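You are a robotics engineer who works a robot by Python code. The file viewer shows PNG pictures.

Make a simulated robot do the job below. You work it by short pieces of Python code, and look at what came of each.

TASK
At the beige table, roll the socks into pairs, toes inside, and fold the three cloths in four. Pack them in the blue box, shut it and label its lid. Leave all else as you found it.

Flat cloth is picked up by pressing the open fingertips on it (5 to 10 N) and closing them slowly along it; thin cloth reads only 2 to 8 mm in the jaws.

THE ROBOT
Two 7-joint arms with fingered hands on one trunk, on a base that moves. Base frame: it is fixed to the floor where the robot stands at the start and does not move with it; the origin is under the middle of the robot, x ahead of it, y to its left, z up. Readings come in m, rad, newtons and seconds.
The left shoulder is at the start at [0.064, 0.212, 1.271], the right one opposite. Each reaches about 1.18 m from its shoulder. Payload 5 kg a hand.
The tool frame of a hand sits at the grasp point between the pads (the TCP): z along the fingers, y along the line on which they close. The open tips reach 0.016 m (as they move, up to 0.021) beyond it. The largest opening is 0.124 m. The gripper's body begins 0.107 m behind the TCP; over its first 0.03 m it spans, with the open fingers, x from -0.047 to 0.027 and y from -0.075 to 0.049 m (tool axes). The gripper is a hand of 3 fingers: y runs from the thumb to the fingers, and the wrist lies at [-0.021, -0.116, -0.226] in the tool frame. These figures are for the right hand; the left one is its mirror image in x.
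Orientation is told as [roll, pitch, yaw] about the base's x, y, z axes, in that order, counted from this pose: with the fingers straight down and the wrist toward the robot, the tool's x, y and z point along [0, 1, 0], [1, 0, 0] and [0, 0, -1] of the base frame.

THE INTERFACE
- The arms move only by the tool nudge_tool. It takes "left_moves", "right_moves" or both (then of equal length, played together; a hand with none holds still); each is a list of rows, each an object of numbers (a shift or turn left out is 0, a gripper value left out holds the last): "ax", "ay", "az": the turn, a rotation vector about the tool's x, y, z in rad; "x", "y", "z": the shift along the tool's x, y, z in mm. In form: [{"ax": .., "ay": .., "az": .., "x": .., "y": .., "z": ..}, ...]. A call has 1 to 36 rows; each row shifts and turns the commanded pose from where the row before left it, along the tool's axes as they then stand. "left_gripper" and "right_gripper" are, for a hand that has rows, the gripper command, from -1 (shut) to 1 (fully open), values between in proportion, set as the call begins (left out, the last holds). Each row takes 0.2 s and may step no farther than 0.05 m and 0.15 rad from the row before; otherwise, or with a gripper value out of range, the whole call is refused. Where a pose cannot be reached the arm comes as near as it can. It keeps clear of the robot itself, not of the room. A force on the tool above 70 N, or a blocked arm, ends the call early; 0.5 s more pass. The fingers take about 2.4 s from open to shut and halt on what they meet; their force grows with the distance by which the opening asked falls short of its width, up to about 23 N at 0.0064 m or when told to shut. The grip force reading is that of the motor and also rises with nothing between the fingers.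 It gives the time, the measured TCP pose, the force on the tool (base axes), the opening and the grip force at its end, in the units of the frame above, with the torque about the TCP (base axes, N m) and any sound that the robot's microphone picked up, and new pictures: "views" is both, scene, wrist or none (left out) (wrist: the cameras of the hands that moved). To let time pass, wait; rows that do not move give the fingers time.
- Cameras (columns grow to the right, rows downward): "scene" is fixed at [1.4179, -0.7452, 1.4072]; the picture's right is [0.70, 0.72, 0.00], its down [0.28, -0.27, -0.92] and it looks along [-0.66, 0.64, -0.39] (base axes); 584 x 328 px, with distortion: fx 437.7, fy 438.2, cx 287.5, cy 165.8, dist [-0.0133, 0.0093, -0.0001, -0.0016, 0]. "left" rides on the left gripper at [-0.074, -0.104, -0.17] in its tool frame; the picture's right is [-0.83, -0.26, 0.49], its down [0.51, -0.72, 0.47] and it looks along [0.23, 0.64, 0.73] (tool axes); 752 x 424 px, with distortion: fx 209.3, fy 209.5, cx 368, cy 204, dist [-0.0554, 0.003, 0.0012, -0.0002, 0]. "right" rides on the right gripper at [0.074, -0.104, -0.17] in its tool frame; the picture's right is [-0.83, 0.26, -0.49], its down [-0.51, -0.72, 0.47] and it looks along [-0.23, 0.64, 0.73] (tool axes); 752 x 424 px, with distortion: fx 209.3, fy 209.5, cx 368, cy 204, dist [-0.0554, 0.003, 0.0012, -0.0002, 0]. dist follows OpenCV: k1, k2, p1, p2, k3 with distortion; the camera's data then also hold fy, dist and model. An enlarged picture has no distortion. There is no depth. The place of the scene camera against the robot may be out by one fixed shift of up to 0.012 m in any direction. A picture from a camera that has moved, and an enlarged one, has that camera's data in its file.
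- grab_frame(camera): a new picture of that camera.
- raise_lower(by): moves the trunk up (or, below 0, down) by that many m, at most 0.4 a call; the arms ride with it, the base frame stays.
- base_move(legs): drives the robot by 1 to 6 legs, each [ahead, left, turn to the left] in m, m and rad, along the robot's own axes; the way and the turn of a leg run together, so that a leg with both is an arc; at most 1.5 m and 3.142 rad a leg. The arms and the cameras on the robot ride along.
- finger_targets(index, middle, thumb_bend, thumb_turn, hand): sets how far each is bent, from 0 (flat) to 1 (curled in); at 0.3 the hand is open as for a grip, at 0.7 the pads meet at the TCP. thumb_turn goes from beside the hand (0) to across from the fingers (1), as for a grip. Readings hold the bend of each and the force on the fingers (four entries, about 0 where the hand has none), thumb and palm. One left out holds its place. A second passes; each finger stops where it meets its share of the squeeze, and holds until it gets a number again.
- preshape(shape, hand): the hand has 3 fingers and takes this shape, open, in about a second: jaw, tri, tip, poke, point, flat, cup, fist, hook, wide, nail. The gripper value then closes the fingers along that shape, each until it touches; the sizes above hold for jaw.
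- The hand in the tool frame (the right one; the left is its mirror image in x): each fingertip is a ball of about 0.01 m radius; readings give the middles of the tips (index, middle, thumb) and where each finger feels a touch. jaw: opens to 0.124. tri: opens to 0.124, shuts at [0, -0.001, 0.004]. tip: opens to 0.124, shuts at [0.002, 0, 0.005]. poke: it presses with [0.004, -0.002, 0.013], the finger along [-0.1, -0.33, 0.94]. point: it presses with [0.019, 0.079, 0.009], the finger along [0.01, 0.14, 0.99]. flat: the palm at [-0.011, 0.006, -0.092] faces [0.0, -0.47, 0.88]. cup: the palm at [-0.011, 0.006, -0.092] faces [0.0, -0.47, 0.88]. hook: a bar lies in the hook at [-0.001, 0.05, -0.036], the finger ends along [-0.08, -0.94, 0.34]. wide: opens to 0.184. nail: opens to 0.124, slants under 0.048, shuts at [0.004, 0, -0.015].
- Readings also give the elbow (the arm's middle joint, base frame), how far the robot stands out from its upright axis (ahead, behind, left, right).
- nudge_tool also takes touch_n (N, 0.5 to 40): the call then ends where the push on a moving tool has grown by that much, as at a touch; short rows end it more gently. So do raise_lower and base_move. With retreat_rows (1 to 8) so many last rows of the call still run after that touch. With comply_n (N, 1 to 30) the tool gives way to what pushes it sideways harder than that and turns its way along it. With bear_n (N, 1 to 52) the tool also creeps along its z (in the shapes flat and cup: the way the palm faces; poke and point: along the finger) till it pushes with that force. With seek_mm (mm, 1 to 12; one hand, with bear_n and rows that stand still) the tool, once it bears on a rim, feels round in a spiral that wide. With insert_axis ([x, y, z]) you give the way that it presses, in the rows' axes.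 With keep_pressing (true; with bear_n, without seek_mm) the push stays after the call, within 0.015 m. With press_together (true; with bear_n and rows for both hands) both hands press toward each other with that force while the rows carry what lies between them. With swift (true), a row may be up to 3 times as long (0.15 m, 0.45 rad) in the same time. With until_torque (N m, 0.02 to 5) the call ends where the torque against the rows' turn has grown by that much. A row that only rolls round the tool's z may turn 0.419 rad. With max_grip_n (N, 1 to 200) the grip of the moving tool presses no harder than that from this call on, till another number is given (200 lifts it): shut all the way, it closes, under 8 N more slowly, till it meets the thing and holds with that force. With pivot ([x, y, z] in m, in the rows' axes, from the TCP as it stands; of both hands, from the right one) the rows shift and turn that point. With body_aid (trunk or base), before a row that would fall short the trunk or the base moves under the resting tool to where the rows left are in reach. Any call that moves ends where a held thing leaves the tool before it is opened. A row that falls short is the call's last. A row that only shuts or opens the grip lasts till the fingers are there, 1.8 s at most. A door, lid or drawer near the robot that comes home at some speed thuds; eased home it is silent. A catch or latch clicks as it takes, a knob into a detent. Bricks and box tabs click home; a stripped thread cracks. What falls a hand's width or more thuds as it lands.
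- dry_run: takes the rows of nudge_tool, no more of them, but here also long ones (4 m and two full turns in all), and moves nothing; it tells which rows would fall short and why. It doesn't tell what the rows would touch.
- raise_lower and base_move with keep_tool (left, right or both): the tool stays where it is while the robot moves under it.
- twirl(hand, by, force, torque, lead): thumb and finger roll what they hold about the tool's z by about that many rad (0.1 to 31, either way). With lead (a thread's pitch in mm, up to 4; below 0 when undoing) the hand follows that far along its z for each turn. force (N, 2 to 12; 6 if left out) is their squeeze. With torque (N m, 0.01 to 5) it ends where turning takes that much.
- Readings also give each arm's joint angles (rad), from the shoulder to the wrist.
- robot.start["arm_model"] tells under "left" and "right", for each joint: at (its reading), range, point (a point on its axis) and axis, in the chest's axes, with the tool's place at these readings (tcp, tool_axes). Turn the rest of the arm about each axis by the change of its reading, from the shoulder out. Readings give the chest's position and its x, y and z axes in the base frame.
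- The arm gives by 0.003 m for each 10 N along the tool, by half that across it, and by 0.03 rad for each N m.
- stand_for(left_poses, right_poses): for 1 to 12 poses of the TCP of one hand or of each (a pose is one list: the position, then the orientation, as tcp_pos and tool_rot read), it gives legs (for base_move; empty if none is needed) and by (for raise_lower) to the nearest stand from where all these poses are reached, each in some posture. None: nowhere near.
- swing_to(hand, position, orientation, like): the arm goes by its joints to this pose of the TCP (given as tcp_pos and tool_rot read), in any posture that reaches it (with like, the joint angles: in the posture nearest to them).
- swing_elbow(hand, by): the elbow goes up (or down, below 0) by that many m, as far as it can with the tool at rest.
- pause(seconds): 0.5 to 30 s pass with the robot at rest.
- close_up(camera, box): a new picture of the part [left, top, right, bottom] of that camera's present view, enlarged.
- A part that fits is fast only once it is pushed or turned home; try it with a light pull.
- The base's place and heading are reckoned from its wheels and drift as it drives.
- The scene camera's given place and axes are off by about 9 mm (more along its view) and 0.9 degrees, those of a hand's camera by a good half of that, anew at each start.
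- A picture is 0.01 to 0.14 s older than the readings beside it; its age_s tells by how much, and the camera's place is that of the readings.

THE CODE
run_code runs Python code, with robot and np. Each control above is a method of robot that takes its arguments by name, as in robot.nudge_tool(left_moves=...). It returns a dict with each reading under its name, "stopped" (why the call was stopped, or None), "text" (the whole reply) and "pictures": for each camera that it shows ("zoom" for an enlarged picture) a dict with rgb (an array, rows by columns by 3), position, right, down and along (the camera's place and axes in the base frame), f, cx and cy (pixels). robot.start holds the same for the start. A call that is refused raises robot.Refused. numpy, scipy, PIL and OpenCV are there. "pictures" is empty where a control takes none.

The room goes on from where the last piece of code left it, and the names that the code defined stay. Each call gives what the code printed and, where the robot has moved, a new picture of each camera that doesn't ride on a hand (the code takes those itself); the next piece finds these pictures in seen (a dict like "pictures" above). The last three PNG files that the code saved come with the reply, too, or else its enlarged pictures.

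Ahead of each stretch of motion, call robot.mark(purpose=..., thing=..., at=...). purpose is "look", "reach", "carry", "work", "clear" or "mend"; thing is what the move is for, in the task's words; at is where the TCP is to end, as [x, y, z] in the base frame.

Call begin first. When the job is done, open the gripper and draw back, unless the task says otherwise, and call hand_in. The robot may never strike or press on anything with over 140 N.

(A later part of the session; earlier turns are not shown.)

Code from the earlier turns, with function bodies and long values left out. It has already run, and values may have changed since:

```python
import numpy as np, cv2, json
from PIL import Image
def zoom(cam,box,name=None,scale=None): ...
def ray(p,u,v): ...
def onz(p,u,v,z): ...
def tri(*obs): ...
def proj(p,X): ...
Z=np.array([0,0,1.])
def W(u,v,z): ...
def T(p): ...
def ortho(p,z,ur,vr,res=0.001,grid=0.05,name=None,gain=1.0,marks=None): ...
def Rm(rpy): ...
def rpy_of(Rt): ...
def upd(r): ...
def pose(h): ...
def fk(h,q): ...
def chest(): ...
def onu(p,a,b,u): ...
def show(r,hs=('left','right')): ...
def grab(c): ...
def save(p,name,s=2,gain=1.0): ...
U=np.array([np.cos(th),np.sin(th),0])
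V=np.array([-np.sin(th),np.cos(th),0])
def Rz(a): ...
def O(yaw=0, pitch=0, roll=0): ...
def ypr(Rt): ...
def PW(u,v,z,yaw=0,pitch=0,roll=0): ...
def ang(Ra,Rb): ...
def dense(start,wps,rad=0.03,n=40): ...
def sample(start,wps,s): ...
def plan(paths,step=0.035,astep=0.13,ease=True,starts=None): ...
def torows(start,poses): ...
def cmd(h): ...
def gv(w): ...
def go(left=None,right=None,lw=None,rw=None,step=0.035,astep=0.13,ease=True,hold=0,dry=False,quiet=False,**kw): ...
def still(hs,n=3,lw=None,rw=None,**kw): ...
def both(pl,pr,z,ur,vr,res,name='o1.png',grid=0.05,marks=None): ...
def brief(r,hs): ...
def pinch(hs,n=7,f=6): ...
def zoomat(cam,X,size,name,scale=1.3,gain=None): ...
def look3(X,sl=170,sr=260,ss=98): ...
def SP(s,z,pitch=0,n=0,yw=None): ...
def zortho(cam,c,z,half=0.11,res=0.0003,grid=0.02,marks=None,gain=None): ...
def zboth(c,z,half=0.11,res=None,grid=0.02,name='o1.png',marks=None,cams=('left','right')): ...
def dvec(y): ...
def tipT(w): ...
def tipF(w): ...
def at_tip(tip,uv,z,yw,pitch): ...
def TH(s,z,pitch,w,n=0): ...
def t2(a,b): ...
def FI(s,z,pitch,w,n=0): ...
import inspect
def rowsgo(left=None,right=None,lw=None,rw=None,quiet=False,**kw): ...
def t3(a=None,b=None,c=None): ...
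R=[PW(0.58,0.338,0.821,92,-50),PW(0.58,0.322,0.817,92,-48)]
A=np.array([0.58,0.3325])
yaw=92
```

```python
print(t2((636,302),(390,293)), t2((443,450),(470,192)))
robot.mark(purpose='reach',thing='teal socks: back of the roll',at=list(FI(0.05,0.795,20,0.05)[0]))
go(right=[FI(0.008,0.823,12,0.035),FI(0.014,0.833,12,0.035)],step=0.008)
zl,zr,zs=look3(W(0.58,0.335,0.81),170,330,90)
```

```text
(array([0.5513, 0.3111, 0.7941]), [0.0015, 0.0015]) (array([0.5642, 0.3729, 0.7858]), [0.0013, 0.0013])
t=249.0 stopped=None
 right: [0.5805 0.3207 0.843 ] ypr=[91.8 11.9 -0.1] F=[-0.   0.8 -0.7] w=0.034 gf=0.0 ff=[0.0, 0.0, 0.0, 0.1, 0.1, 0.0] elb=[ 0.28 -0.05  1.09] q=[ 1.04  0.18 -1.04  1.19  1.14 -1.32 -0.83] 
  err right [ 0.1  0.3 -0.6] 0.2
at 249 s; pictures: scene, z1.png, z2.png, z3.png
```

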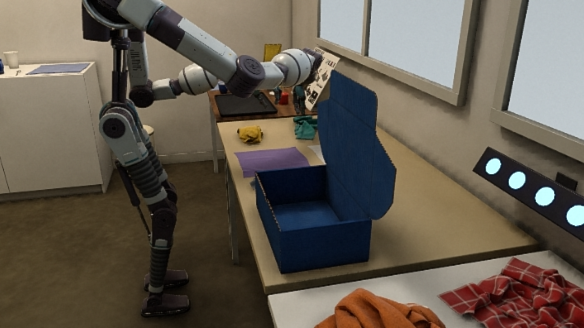

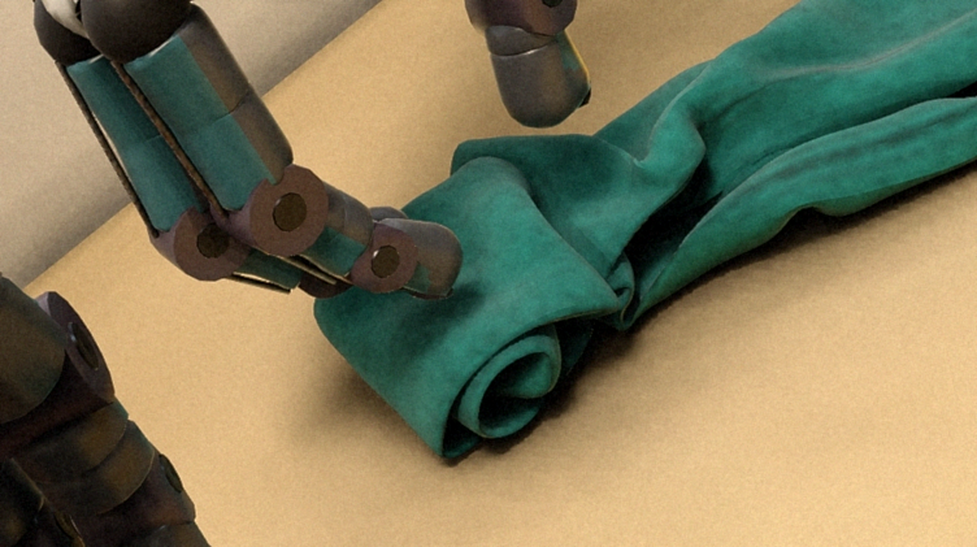

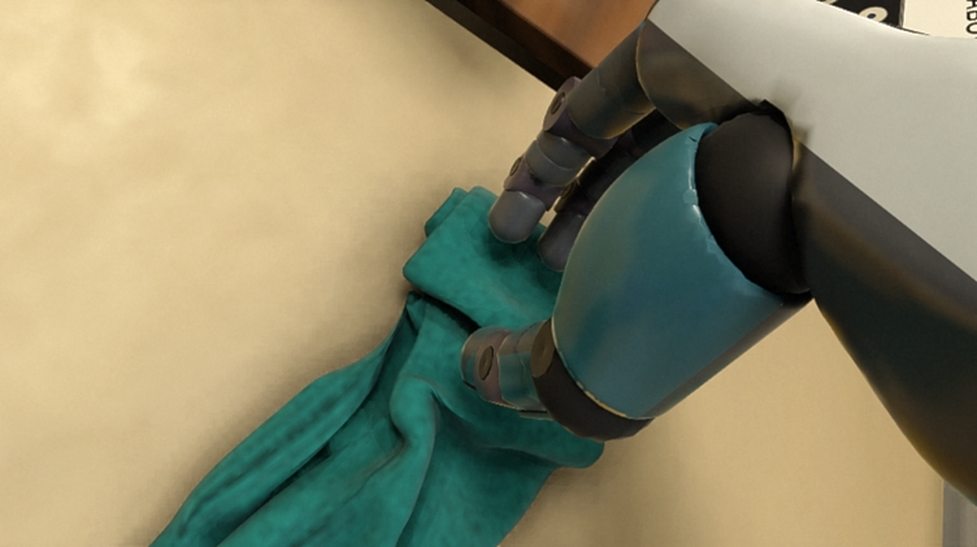

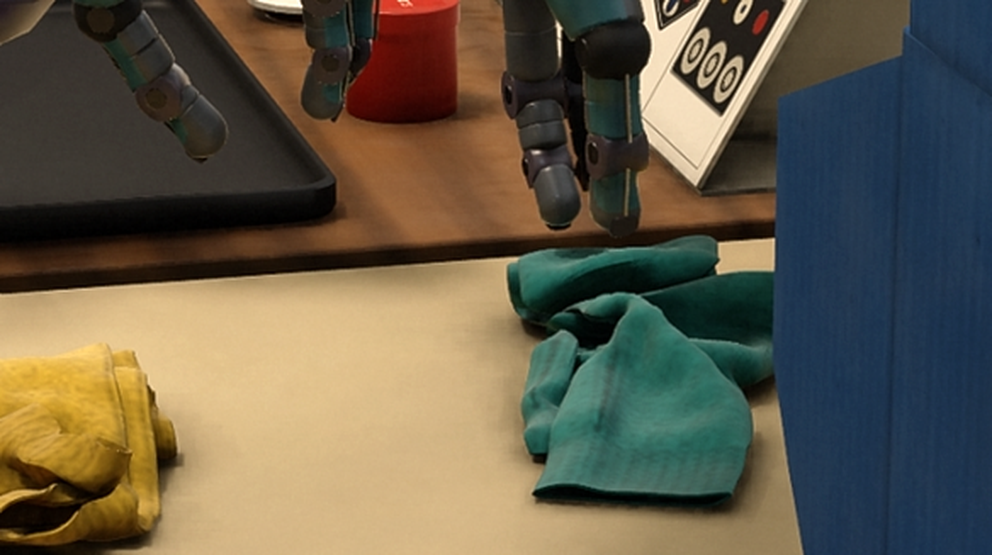

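```python
def CP(s,z,pitch,n=0):  # pose by the midpoint between the tips
    d=dvec(yaw); nn=np.array([d[1],-d[0]]); return at_tip(np.array([0,0,0.0045]),A+s*d+n*nn,z,yaw,pitch)
A=np.array([0.587,0.0]); yaw=90
robot.mark(purpose='reach',thing='teal socks: back of the roll',at=list(FI(0.393,0.791,24,0.053)[0]))
go(right=[FI(0.385,0.825,20,0.053),FI(0.395,0.805,24,0.053),FI(0.393,0.791,24,0.053)],rw=0.053,step=[0.02,0.015,0.01],quiet=True)
robot.mark(purpose='work',thing='teal socks: roll on',at=list(CP(0.333,0.816,-48)[0]))
rowsgo(right=[FI(0.383,0.791,24,0.043),FI(0.373,0.791,24,0.033),FI(0.364,0.793,23,0.023),FI(0.357,0.797,20,0.013),FI(0.354,0.801,15,0.008)],rw=0.008)
zl,zr,zs=look3(W(0.58,0.335,0.81),170,330,90)
```

```text
t=252.1 stopped=None
 right: [0.5872 0.3406 0.8099] ypr=[89.8 14.8 -0.1] F=[-0.1  0.8 -0.2] w=0.0115 gf=15.8 ff=[0.0, 0.1, 0.0, 0.1, 0.1, 0.0] elb=[ 0.28 -0.01  1.09] q=[ 1.04  0.11 -1.06  1.08  1.08 -1.28 -0.81]
at 252 s; pictures: scene, z1.png, z2.png, z3.png
```

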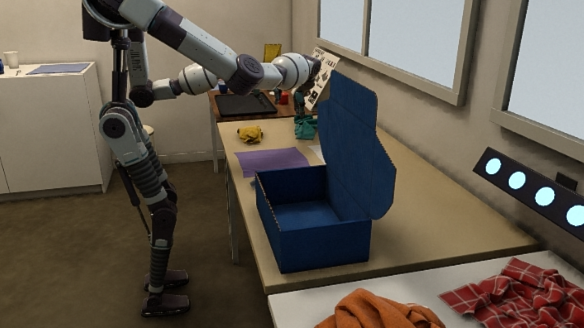

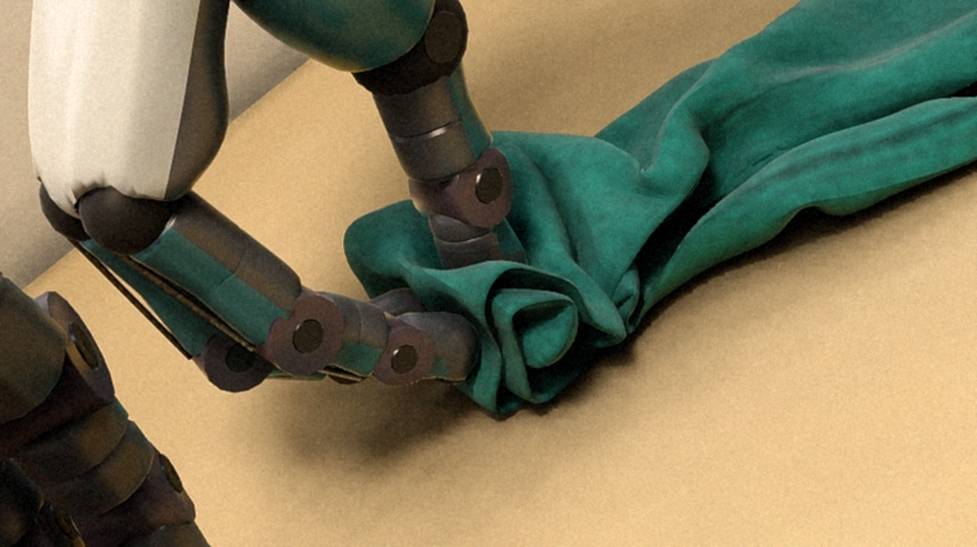

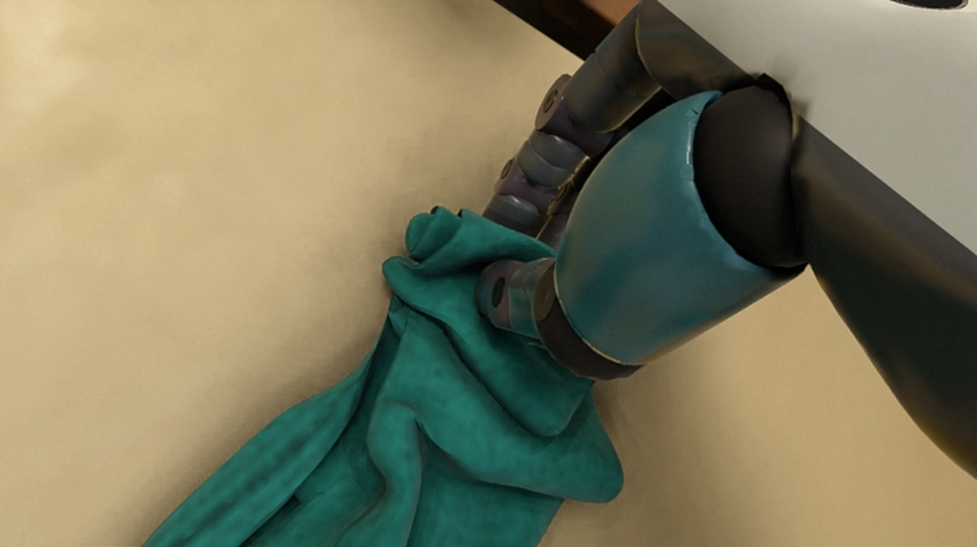

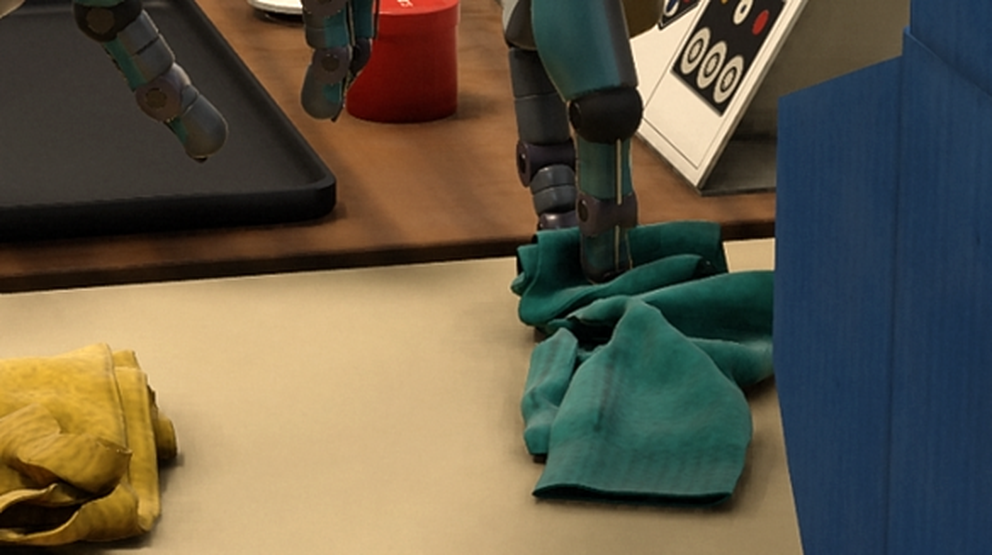

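```python
go(right=[CP(0.350,0.822,-10),CP(0.356,0.834,-35),CP(0.345,0.830,-50),CP(0.322,0.820,-50)],step=0.014)
zl,zr,zs=look3(W(0.58,0.335,0.81),170,330,90)
```

```text
t=255.3 stopped=None
 right: [0.5884 0.3186 0.8229] ypr=[ 90.2 -49.9  -0.3] F=[1.2 0.8 1. ] w=0.007 gf=0.6 ff=[0.0, 0.0, 0.0, 0.0, 0.0, 0.0] elb=[ 0.2  -0.03  1.  ] q=[ 0.76  0.12 -0.48  0.84  1.94 -1.29 -1.77] 
  err right [1.4 0.1 0. ] 0.2
at 255 s; pictures: scene, z1.png, z2.png, z3.png
```

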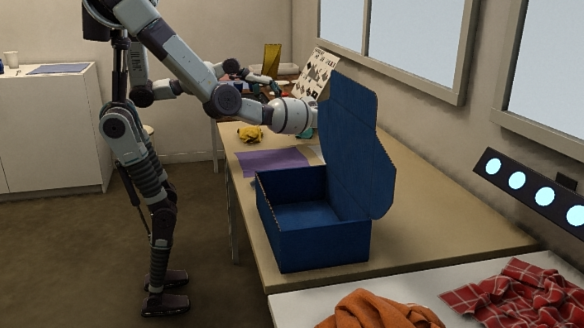

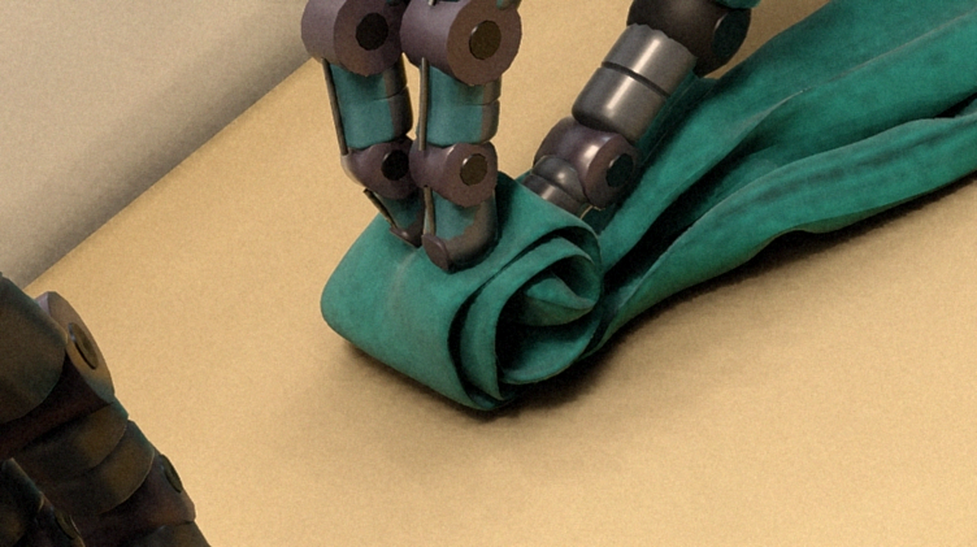

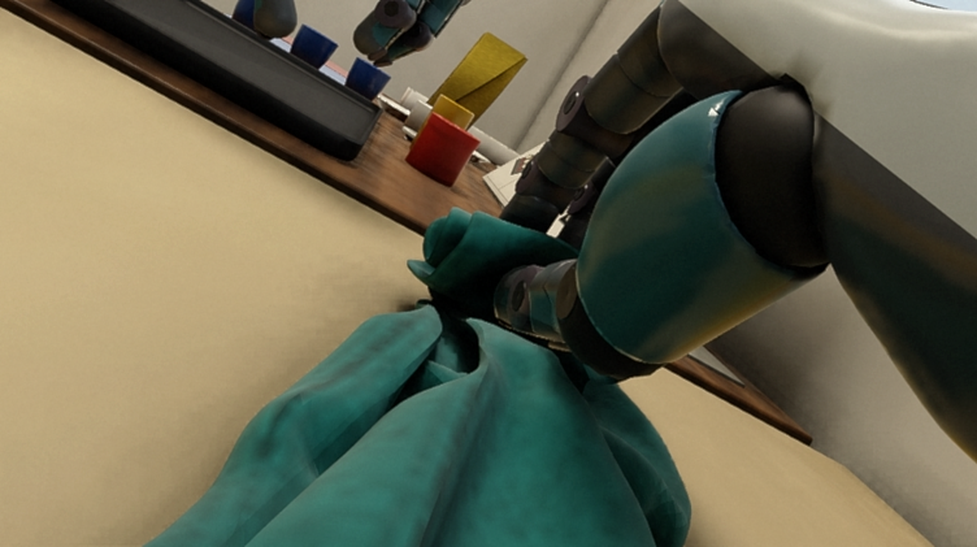

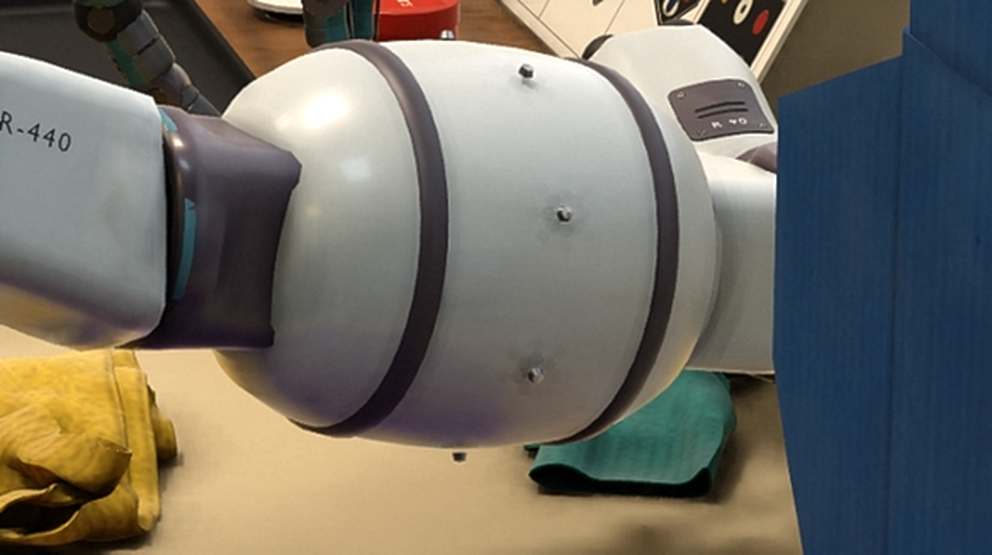

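```python
robot.mark(purpose='work',thing='teal socks: roll on and free the thumb',at=list(FI(0.31,0.845,12,0.055)[0]))
rowsgo(right=[FI(0.328,0.831,-42,0.015),FI(0.322,0.830,-34,0.022),FI(0.316,0.828,-26,0.024),FI(0.310,0.826,-18,0.024)],rw=0.024,quiet=True)
rowsgo(right=[FI(0.306,0.825,-10,0.034),FI(0.304,0.826,-2,0.044),FI(0.304,0.835,6,0.054),FI(0.308,0.848,13,0.055)],rw=0.055)
zl,zr,zs=look3(W(0.58,0.315,0.81),170,330,90)
```

```text
t=258.2 stopped=None
 right: [0.586  0.2725 0.8613] ypr=[90.3 12.7 -0.1] F=[ 0.1  0.9 -0.1] w=0.0529 gf=0.1 ff=[0.0, 0.0, 0.0, 0.0, 0.0, 0.0] elb=[ 0.28 -0.09  1.1 ] q=[ 1.05  0.26 -1.02  1.26  1.16 -1.35 -0.81]
at 258 s; pictures: scene, z1.png, z2.png, z3.png
```

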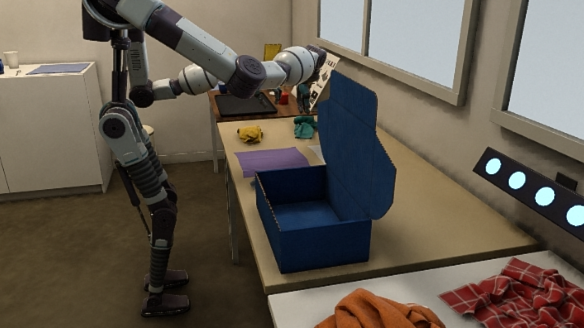

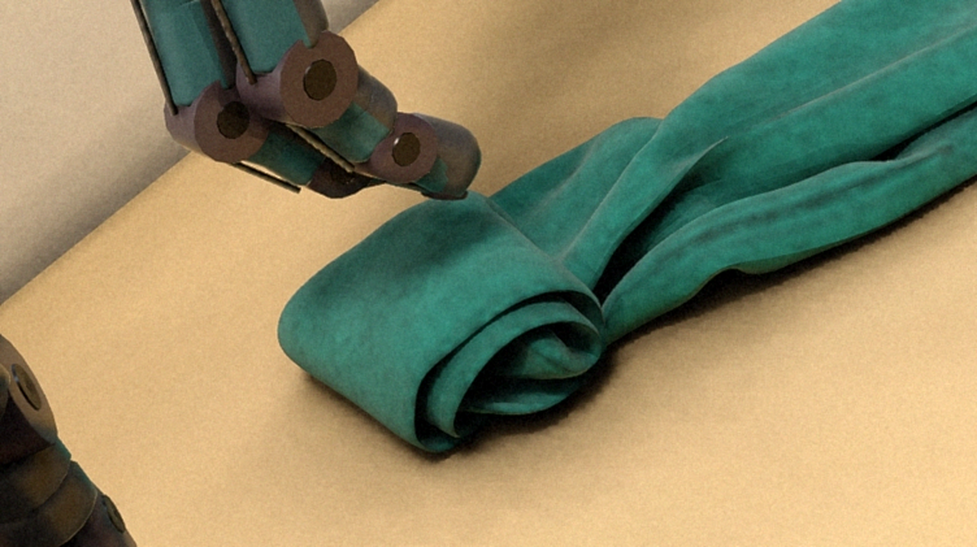

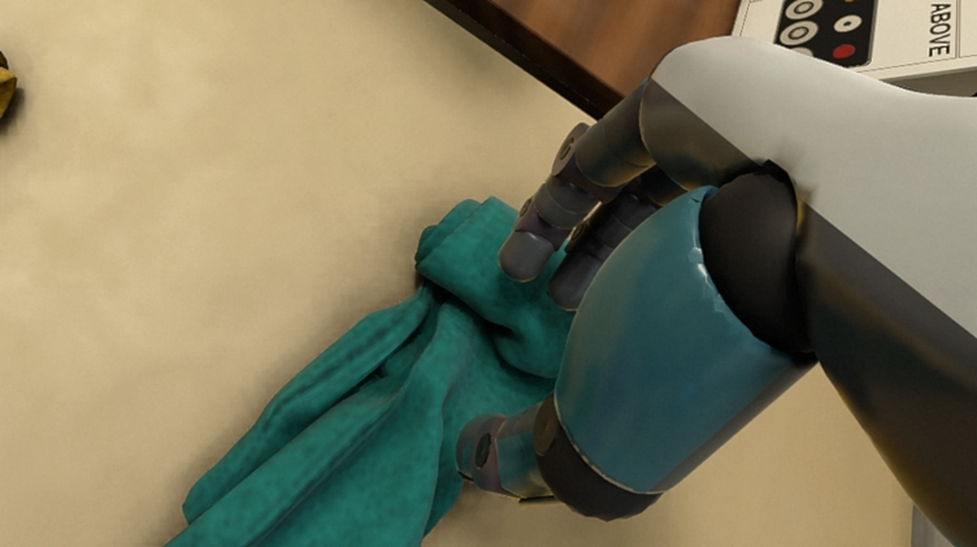

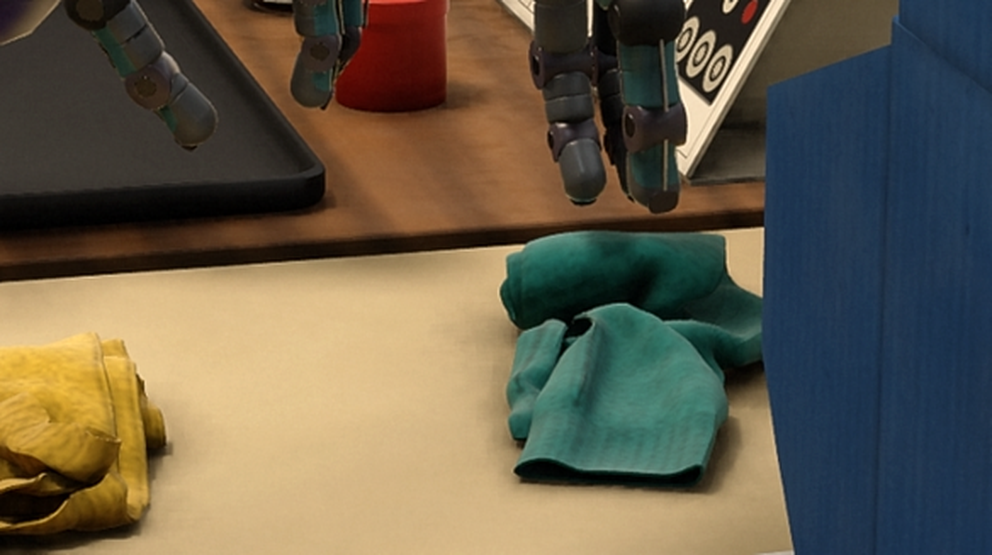

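```python
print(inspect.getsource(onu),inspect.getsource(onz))
def side(cam,u,vc,zc=0.81,half=0.08,name='o2.png'):
    p=zoomat(cam,W(u,vc,zc),190 if cam=='left' else 330,None)
    res=2*half/900
    vs=np.arange(vc+half,vc-half,-res); zs_=np.arange(zc+half*0.55,zc-half*0.55,-res)
    vv,zz=np.meshgrid(vs,zs_)
    X=u*U+vv.reshape(-1,1)*V+zz.reshape(-1,1)*Z
    px=proj(p,X).astype(np.float32)
    im=cv2.remap(p['rgb'],px[:,0].reshape(vv.shape),px[:,1].reshape(vv.shape),cv2.INTER_CUBIC)
    im=np.clip(im*1.5,0,255).astype(np.uint8); ov=im.copy()
    for g in np.arange(np.ceil((vc-half)/0.02)*0.02,vc+half,0.02):
        x=int((vc+half-g)/res); cv2.line(ov,(x,0),(x,im.shape[0]),(255,255,255),1); cv2.putText(im,f'{g:.2f}',(x+2,12),0,0.45,(255,0,0),1); cv2.putText(ov,f'{g:.2f}',(x+2,12),0,0.45,(255,0,0),1)
    for g in np.arange(0.76,0.9,0.02):
        y=int((zc+half*0.55-g)/res); cv2.line(ov,(0,y),(im.shape[1],y),(255,255,255),1); cv2.putText(im,f'{g:.2f}',(2,y-2),0,0.45,(255,0,0),1); cv2.putText(ov,f'{g:.2f}',(2,y-2),0,0.45,(255,0,0),1)
    Image.fromarray(cv2.addWeighted(im,0.75,ov,0.25,0)).save(name)
print(t2((417,410),(492,197)),t2((598,305),(417,268)),t2((432,395),(468,200)))
side('left',0.565,0.33)
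zboth((0.59,0.25),0.80,0.17,grid=0.05)
```

```text
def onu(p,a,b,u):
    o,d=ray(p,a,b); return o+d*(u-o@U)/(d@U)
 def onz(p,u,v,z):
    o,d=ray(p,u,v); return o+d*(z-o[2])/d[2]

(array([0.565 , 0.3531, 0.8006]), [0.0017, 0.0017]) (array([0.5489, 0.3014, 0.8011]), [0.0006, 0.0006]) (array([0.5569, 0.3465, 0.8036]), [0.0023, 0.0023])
at 258 s; pictures: o2.png, o1.png
```

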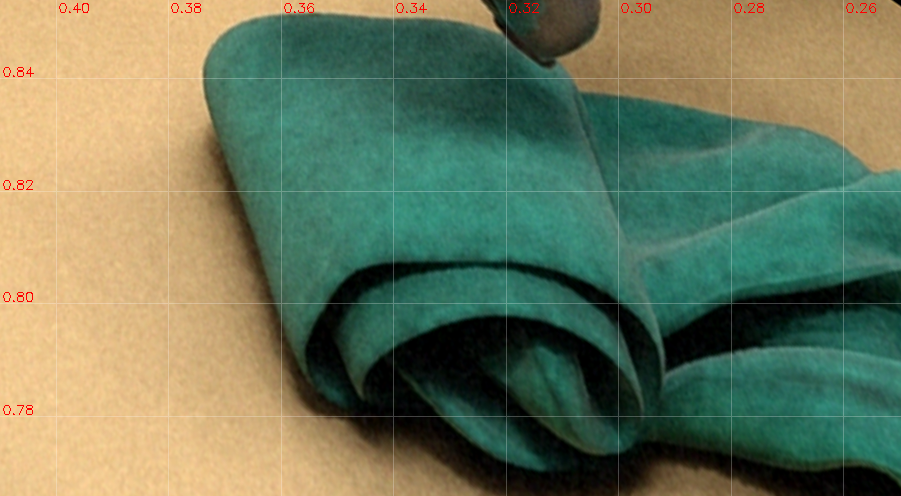

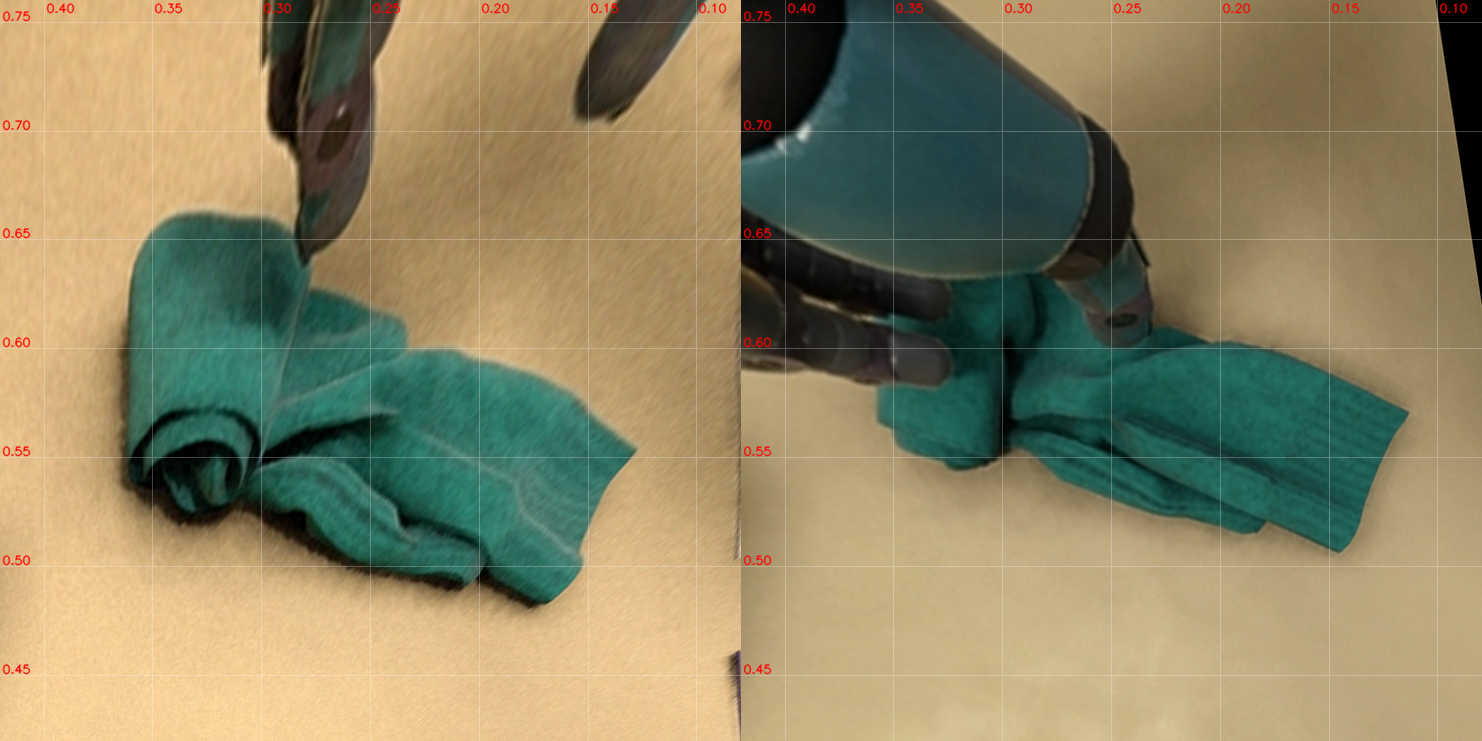

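```python
def stroke(uv,yw,thing,w0=0.053,wc=0.008,dz=0.0,fwd=0.058,yw2=None,back=0.0,release=True):
    global A,yaw
    A=np.array(uv,float); yaw=yw; e=(w0-0.053)
    robot.mark(purpose='reach',thing=thing+': back of the roll',at=list(FI(0.018,0.791,24,w0)[0]))
    go(right=[FI(0.012,0.83+dz,20,w0),FI(0.021,0.806,24,w0),FI(0.018,0.791,24,w0)],rw=w0,step=[0.025,0.018,0.011],quiet=True)
    robot.mark(purpose='work',thing=thing+': roll on',at=list(CP(-fwd+back,0.82+dz,-50)[0]))
    ws=list(np.arange(w0-0.01,wc,-0.01))+[wc]; n=len(ws)
    rows=[]
    for i,w in enumerate(ws):
        k=max(0,i-(n-4))/3
        rows.append(FI(0.018-(w0-w)*0.88,0.791+0.010*k**1.5,24-9*k**2,w))
    r=rowsgo(right=rows,rw=wc); 
    if yw2 is not None: yaw=yw2
    go(right=[CP(-0.025-e+back*0.4,0.822+dz,-10),CP(-0.019-e+back,0.834+dz,-35),CP(-0.031-e+back,0.830+dz,-50),CP(-fwd-e+back,0.819+dz,-50)],step=0.016)
    s0=-fwd-e+back
    if release: unstroke(s0,dz,thing)
    return s0
def unstroke(s0,dz,thing,w1=0.055):
    robot.mark(purpose='work',thing=thing+': roll on and free the thumb',at=list(FI(s0-0.016,0.848+dz,13,w1)[0]))
    rowsgo(right=[FI(s0+0.006,0.829+dz,-42,0.015),FI(s0,0.827+dz,-34,0.022),FI(s0-0.007,0.825+dz,-26,0.024),FI(s0-0.014,0.823+dz,-18,0.024)],rw=0.024,quiet=True)
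    rowsgo(right=[FI(s0-0.019,0.822+dz,-10,0.034),FI(s0-0.021,0.824+dz,-2,0.044),FI(s0-0.021,0.835+dz,6,0.054),FI(s0-0.016,0.848+dz,13,w1)],rw=w1)
stroke((0.592,0.357),86,'teal socks',yw2=78)
zl,zr,zs=look3(W(0.58,0.30,0.81),170,330,90)
```

```text
t=261.8 stopped=None
 right: [0.5899 0.3223 0.8097] ypr=[86.3 15.1 -0.1] F=[-0.4  1.2  0.1] w=0.0092 gf=6.1 ff=[0.0, 0.0, 0.1, 0.1, 0.0, 0.0] elb=[ 0.28 -0.03  1.09] q=[ 1.04  0.15 -1.07  1.11  1.08 -1.27 -0.75] 
t=264.9 stopped=None
 right: [0.579  0.2973 0.8215] ypr=[ 77.5 -50.2   0.3] F=[1.2 0.8 1.5] w=0.0089 gf=2.6 ff=[0.0, 0.0, 0.0, 0.0, 0.1, 0.0] elb=[ 0.13 -0.07  0.96] q=[ 0.59  0.19 -0.44  1.11  1.93 -1.05 -1.67] 
  err right [-0.2  0.4 -0.4] 0.4
t=268.4 stopped=None
 right: [0.5698 0.25   0.8613] ypr=[78.1 12.9  0.1] F=[-0.1  0.8 -0.7] w=0.0503 gf=0.0 ff=[0.0, 0.0, 0.0, 0.0, 0.0, 0.1] elb=[ 0.26 -0.12  1.08] q=[ 1.    0.34 -1.    1.39  1.08 -1.32 -0.56]
at 269 s; pictures: scene, z1.png, z2.png, z3.png
```

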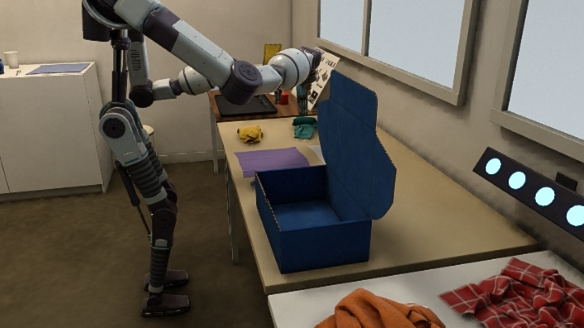

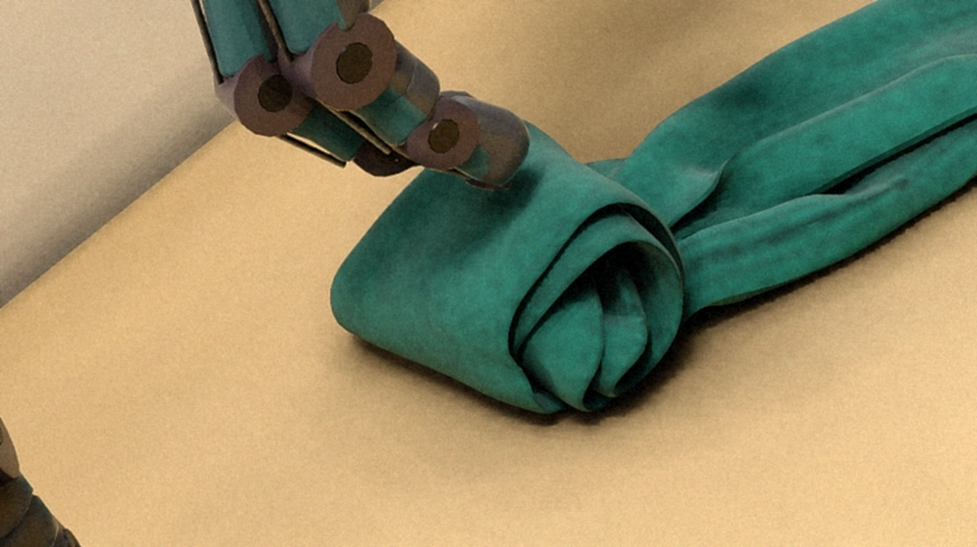

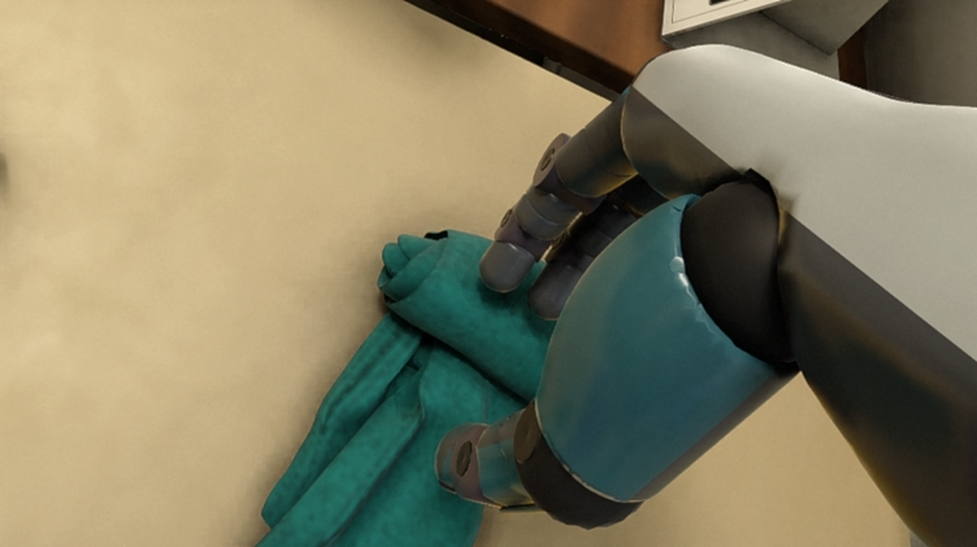

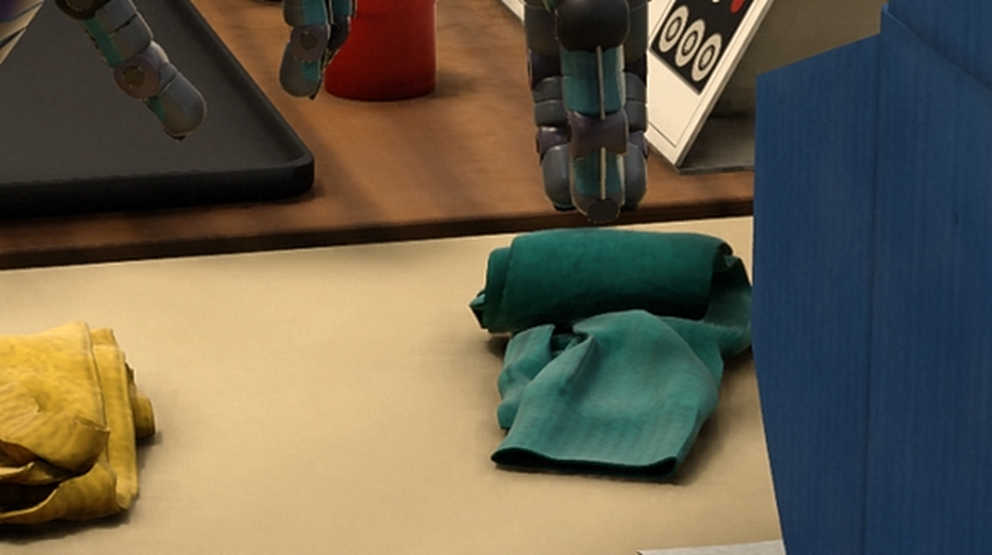

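```python
side('left',0.548,0.31)
zboth((0.58,0.25),0.80,0.15,grid=0.05)
```

```text
at 269 s; pictures: o2.png, o1.png
```

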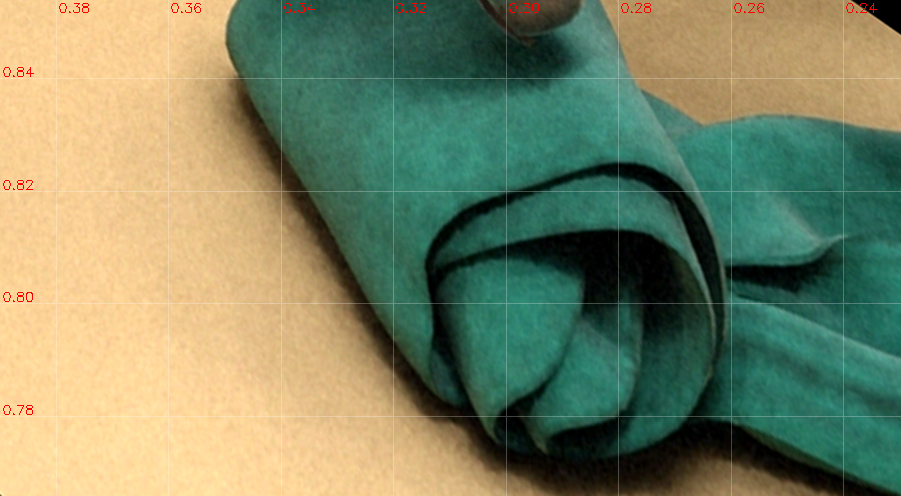

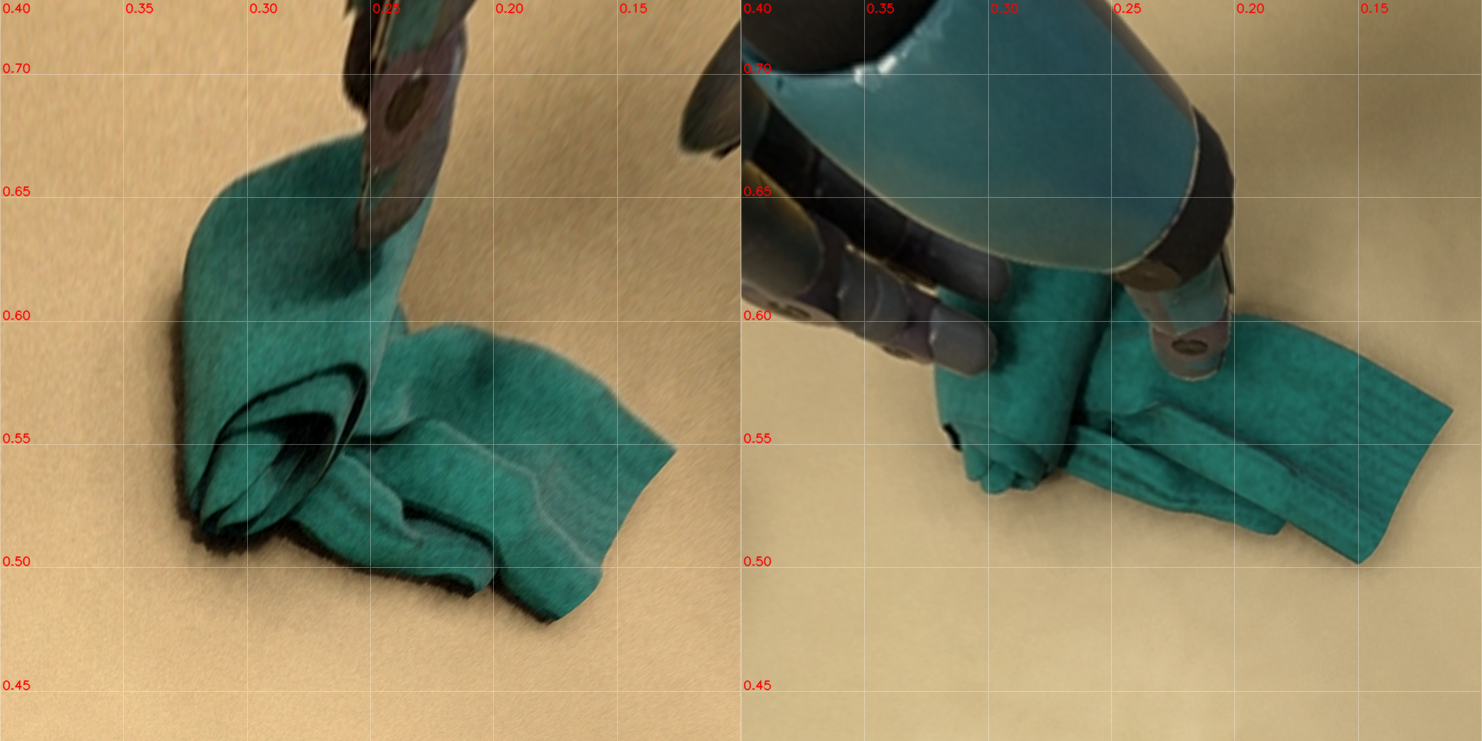

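```python
stroke((0.587,0.322),79,'teal socks',w0=0.061,wc=0.010,dz=0.003,fwd=0.060,yw2=70)
zl,zr,zs=look3(W(0.57,0.26,0.81),170,330,90)
zboth((0.57,0.22),0.80,0.15,grid=0.05)
```

```text
t=272.5 stopped=None
 right: [0.579  0.2829 0.8102] ypr=[79.3 15.   0. ] F=[-0.1  0.3  0.1] w=0.0129 gf=14.4 ff=[0.1, 0.0, 0.0, 0.0, 0.1, 0.1] elb=[ 0.27 -0.07  1.08] q=[ 1.    0.24 -1.06  1.23  1.05 -1.26 -0.61] 
t=275.6 stopped=None
 right: [0.5622 0.2551 0.8246] ypr=[ 70.  -49.8  -0. ] F=[1.3 0.6 1.4] w=0.0078 gf=0.9 ff=[0.1, 0.1, 0.0, 0.0, 0.0, 0.0] elb=[ 0.08 -0.11  0.95] q=[ 0.48  0.29 -0.44  1.3   1.95 -0.89 -1.62] 
  err right [-0.4  0.3 -0.3] 0.2
t=279.1 stopped=None
 right: [0.5461 0.2112 0.8646] ypr=[70.1 13.   0.2] F=[-0.4  0.5 -0.5] w=0.0514 gf=0.2 ff=[0.0, 0.1, 0.1, 0.0, 0.0, 0.0] elb=[ 0.23 -0.17  1.08] q=[ 0.96  0.44 -1.    1.53  1.04 -1.3  -0.39]
at 279 s; pictures: scene, z2.png, z3.png, o1.png
```

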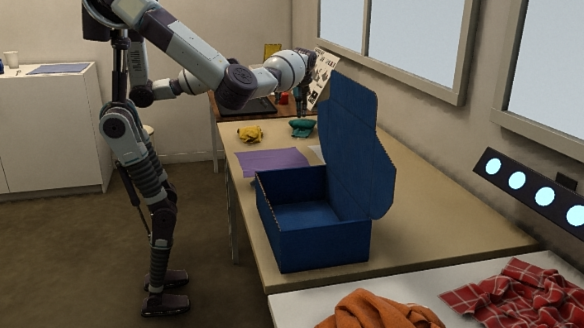

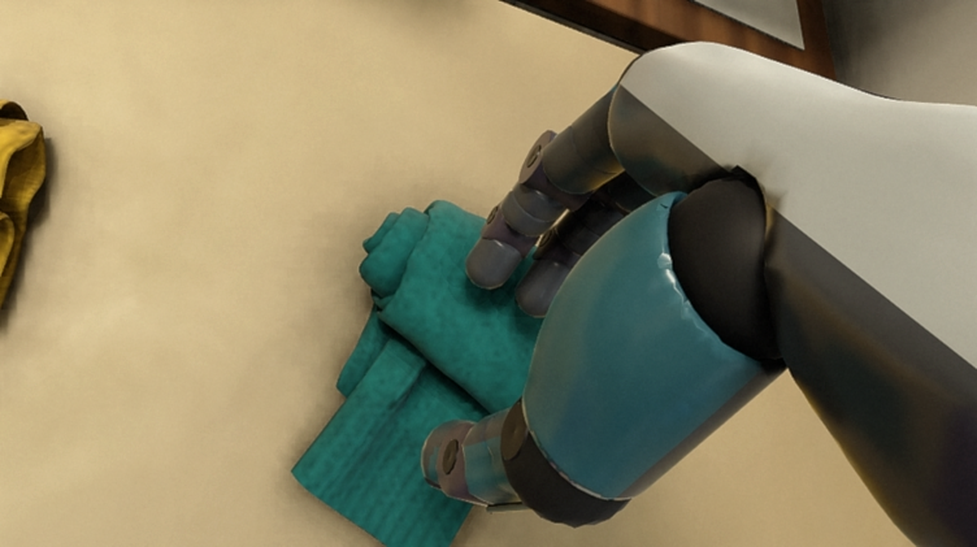

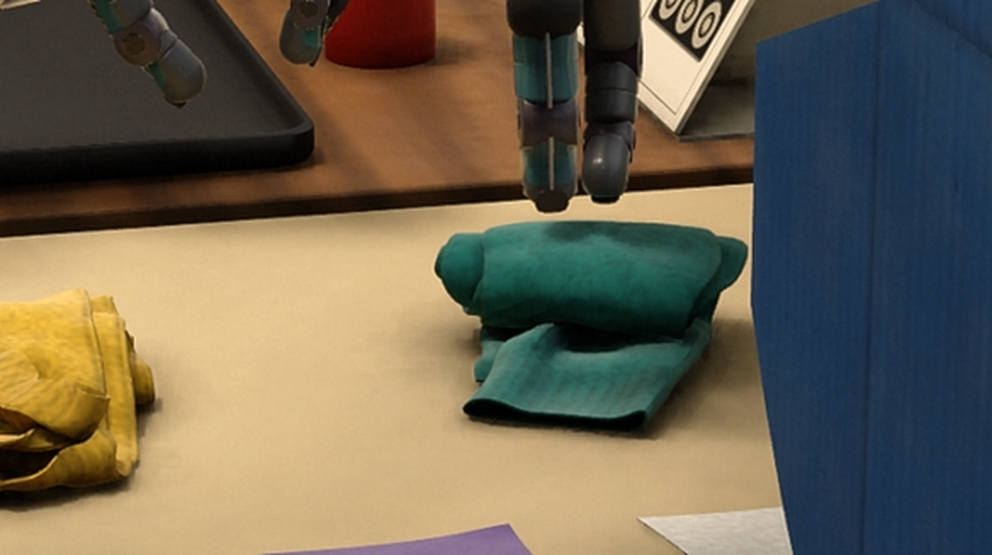

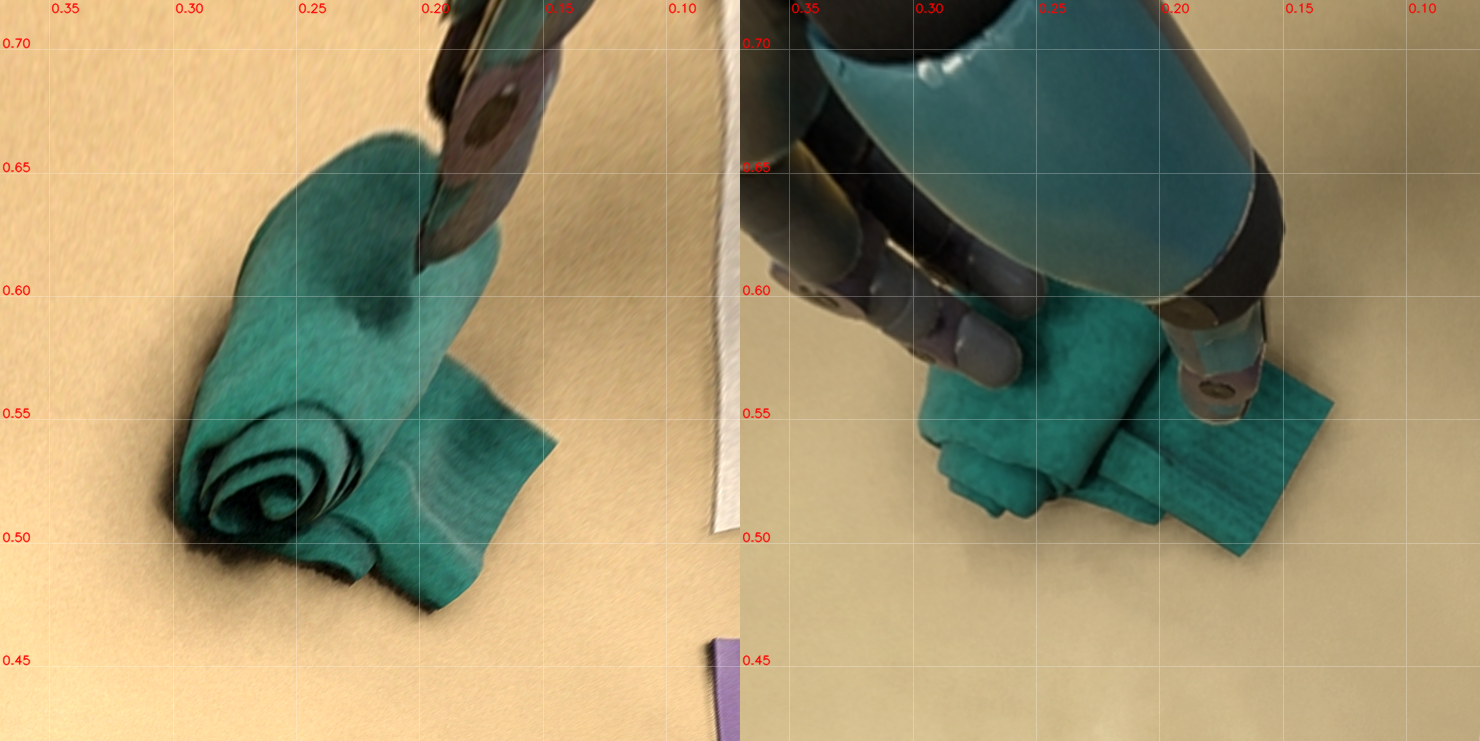

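```python
stroke((0.573,0.281),64,'teal socks',w0=0.063,wc=0.010,dz=0.004,fwd=0.062,yw2=68)
zl,zr,zs=look3(W(0.55,0.22,0.81),170,330,90)
zboth((0.55,0.20),0.80,0.13,grid=0.05)
```

```text
t=282.9 stopped=None
 right: [0.5543 0.2425 0.8105] ypr=[63.9 15.1 -0.1] F=[-0.1  0.1 -0.3] w=0.0141 gf=19.0 ff=[0.0, 0.0, 0.0, 0.1, 0.0, 0.1] elb=[ 0.24 -0.13  1.07] q=[ 0.95  0.36 -1.05  1.41  0.94 -1.24 -0.28] 
t=285.8 stopped=None
 right: [0.5444 0.2115 0.8254] ypr=[ 68.5 -50.   -0.4] F=[1.4 0.6 1.4] w=0.0089 gf=0.4 ff=[0.0, 0.0, 0.0, 0.1, 0.0, 0.0] elb=[ 0.05 -0.15  0.95] q=[ 0.43  0.38 -0.44  1.37  2.03 -0.86 -1.64] 
  err right [-0.3  0.4 -0.5] 0.3
t=289.5 stopped=None
 right: [0.5272 0.167  0.8649] ypr=[67.9 12.8  0.1] F=[-0.2  0.5 -0.7] w=0.0529 gf=0.1 ff=[0.0, 0.0, 0.0, 0.0, 0.0, 0.2] elb=[ 0.21 -0.22  1.09] q=[ 0.95  0.56 -1.02  1.62  1.08 -1.26 -0.34]
at 290 s; pictures: scene, z2.png, z3.png, o1.png
```

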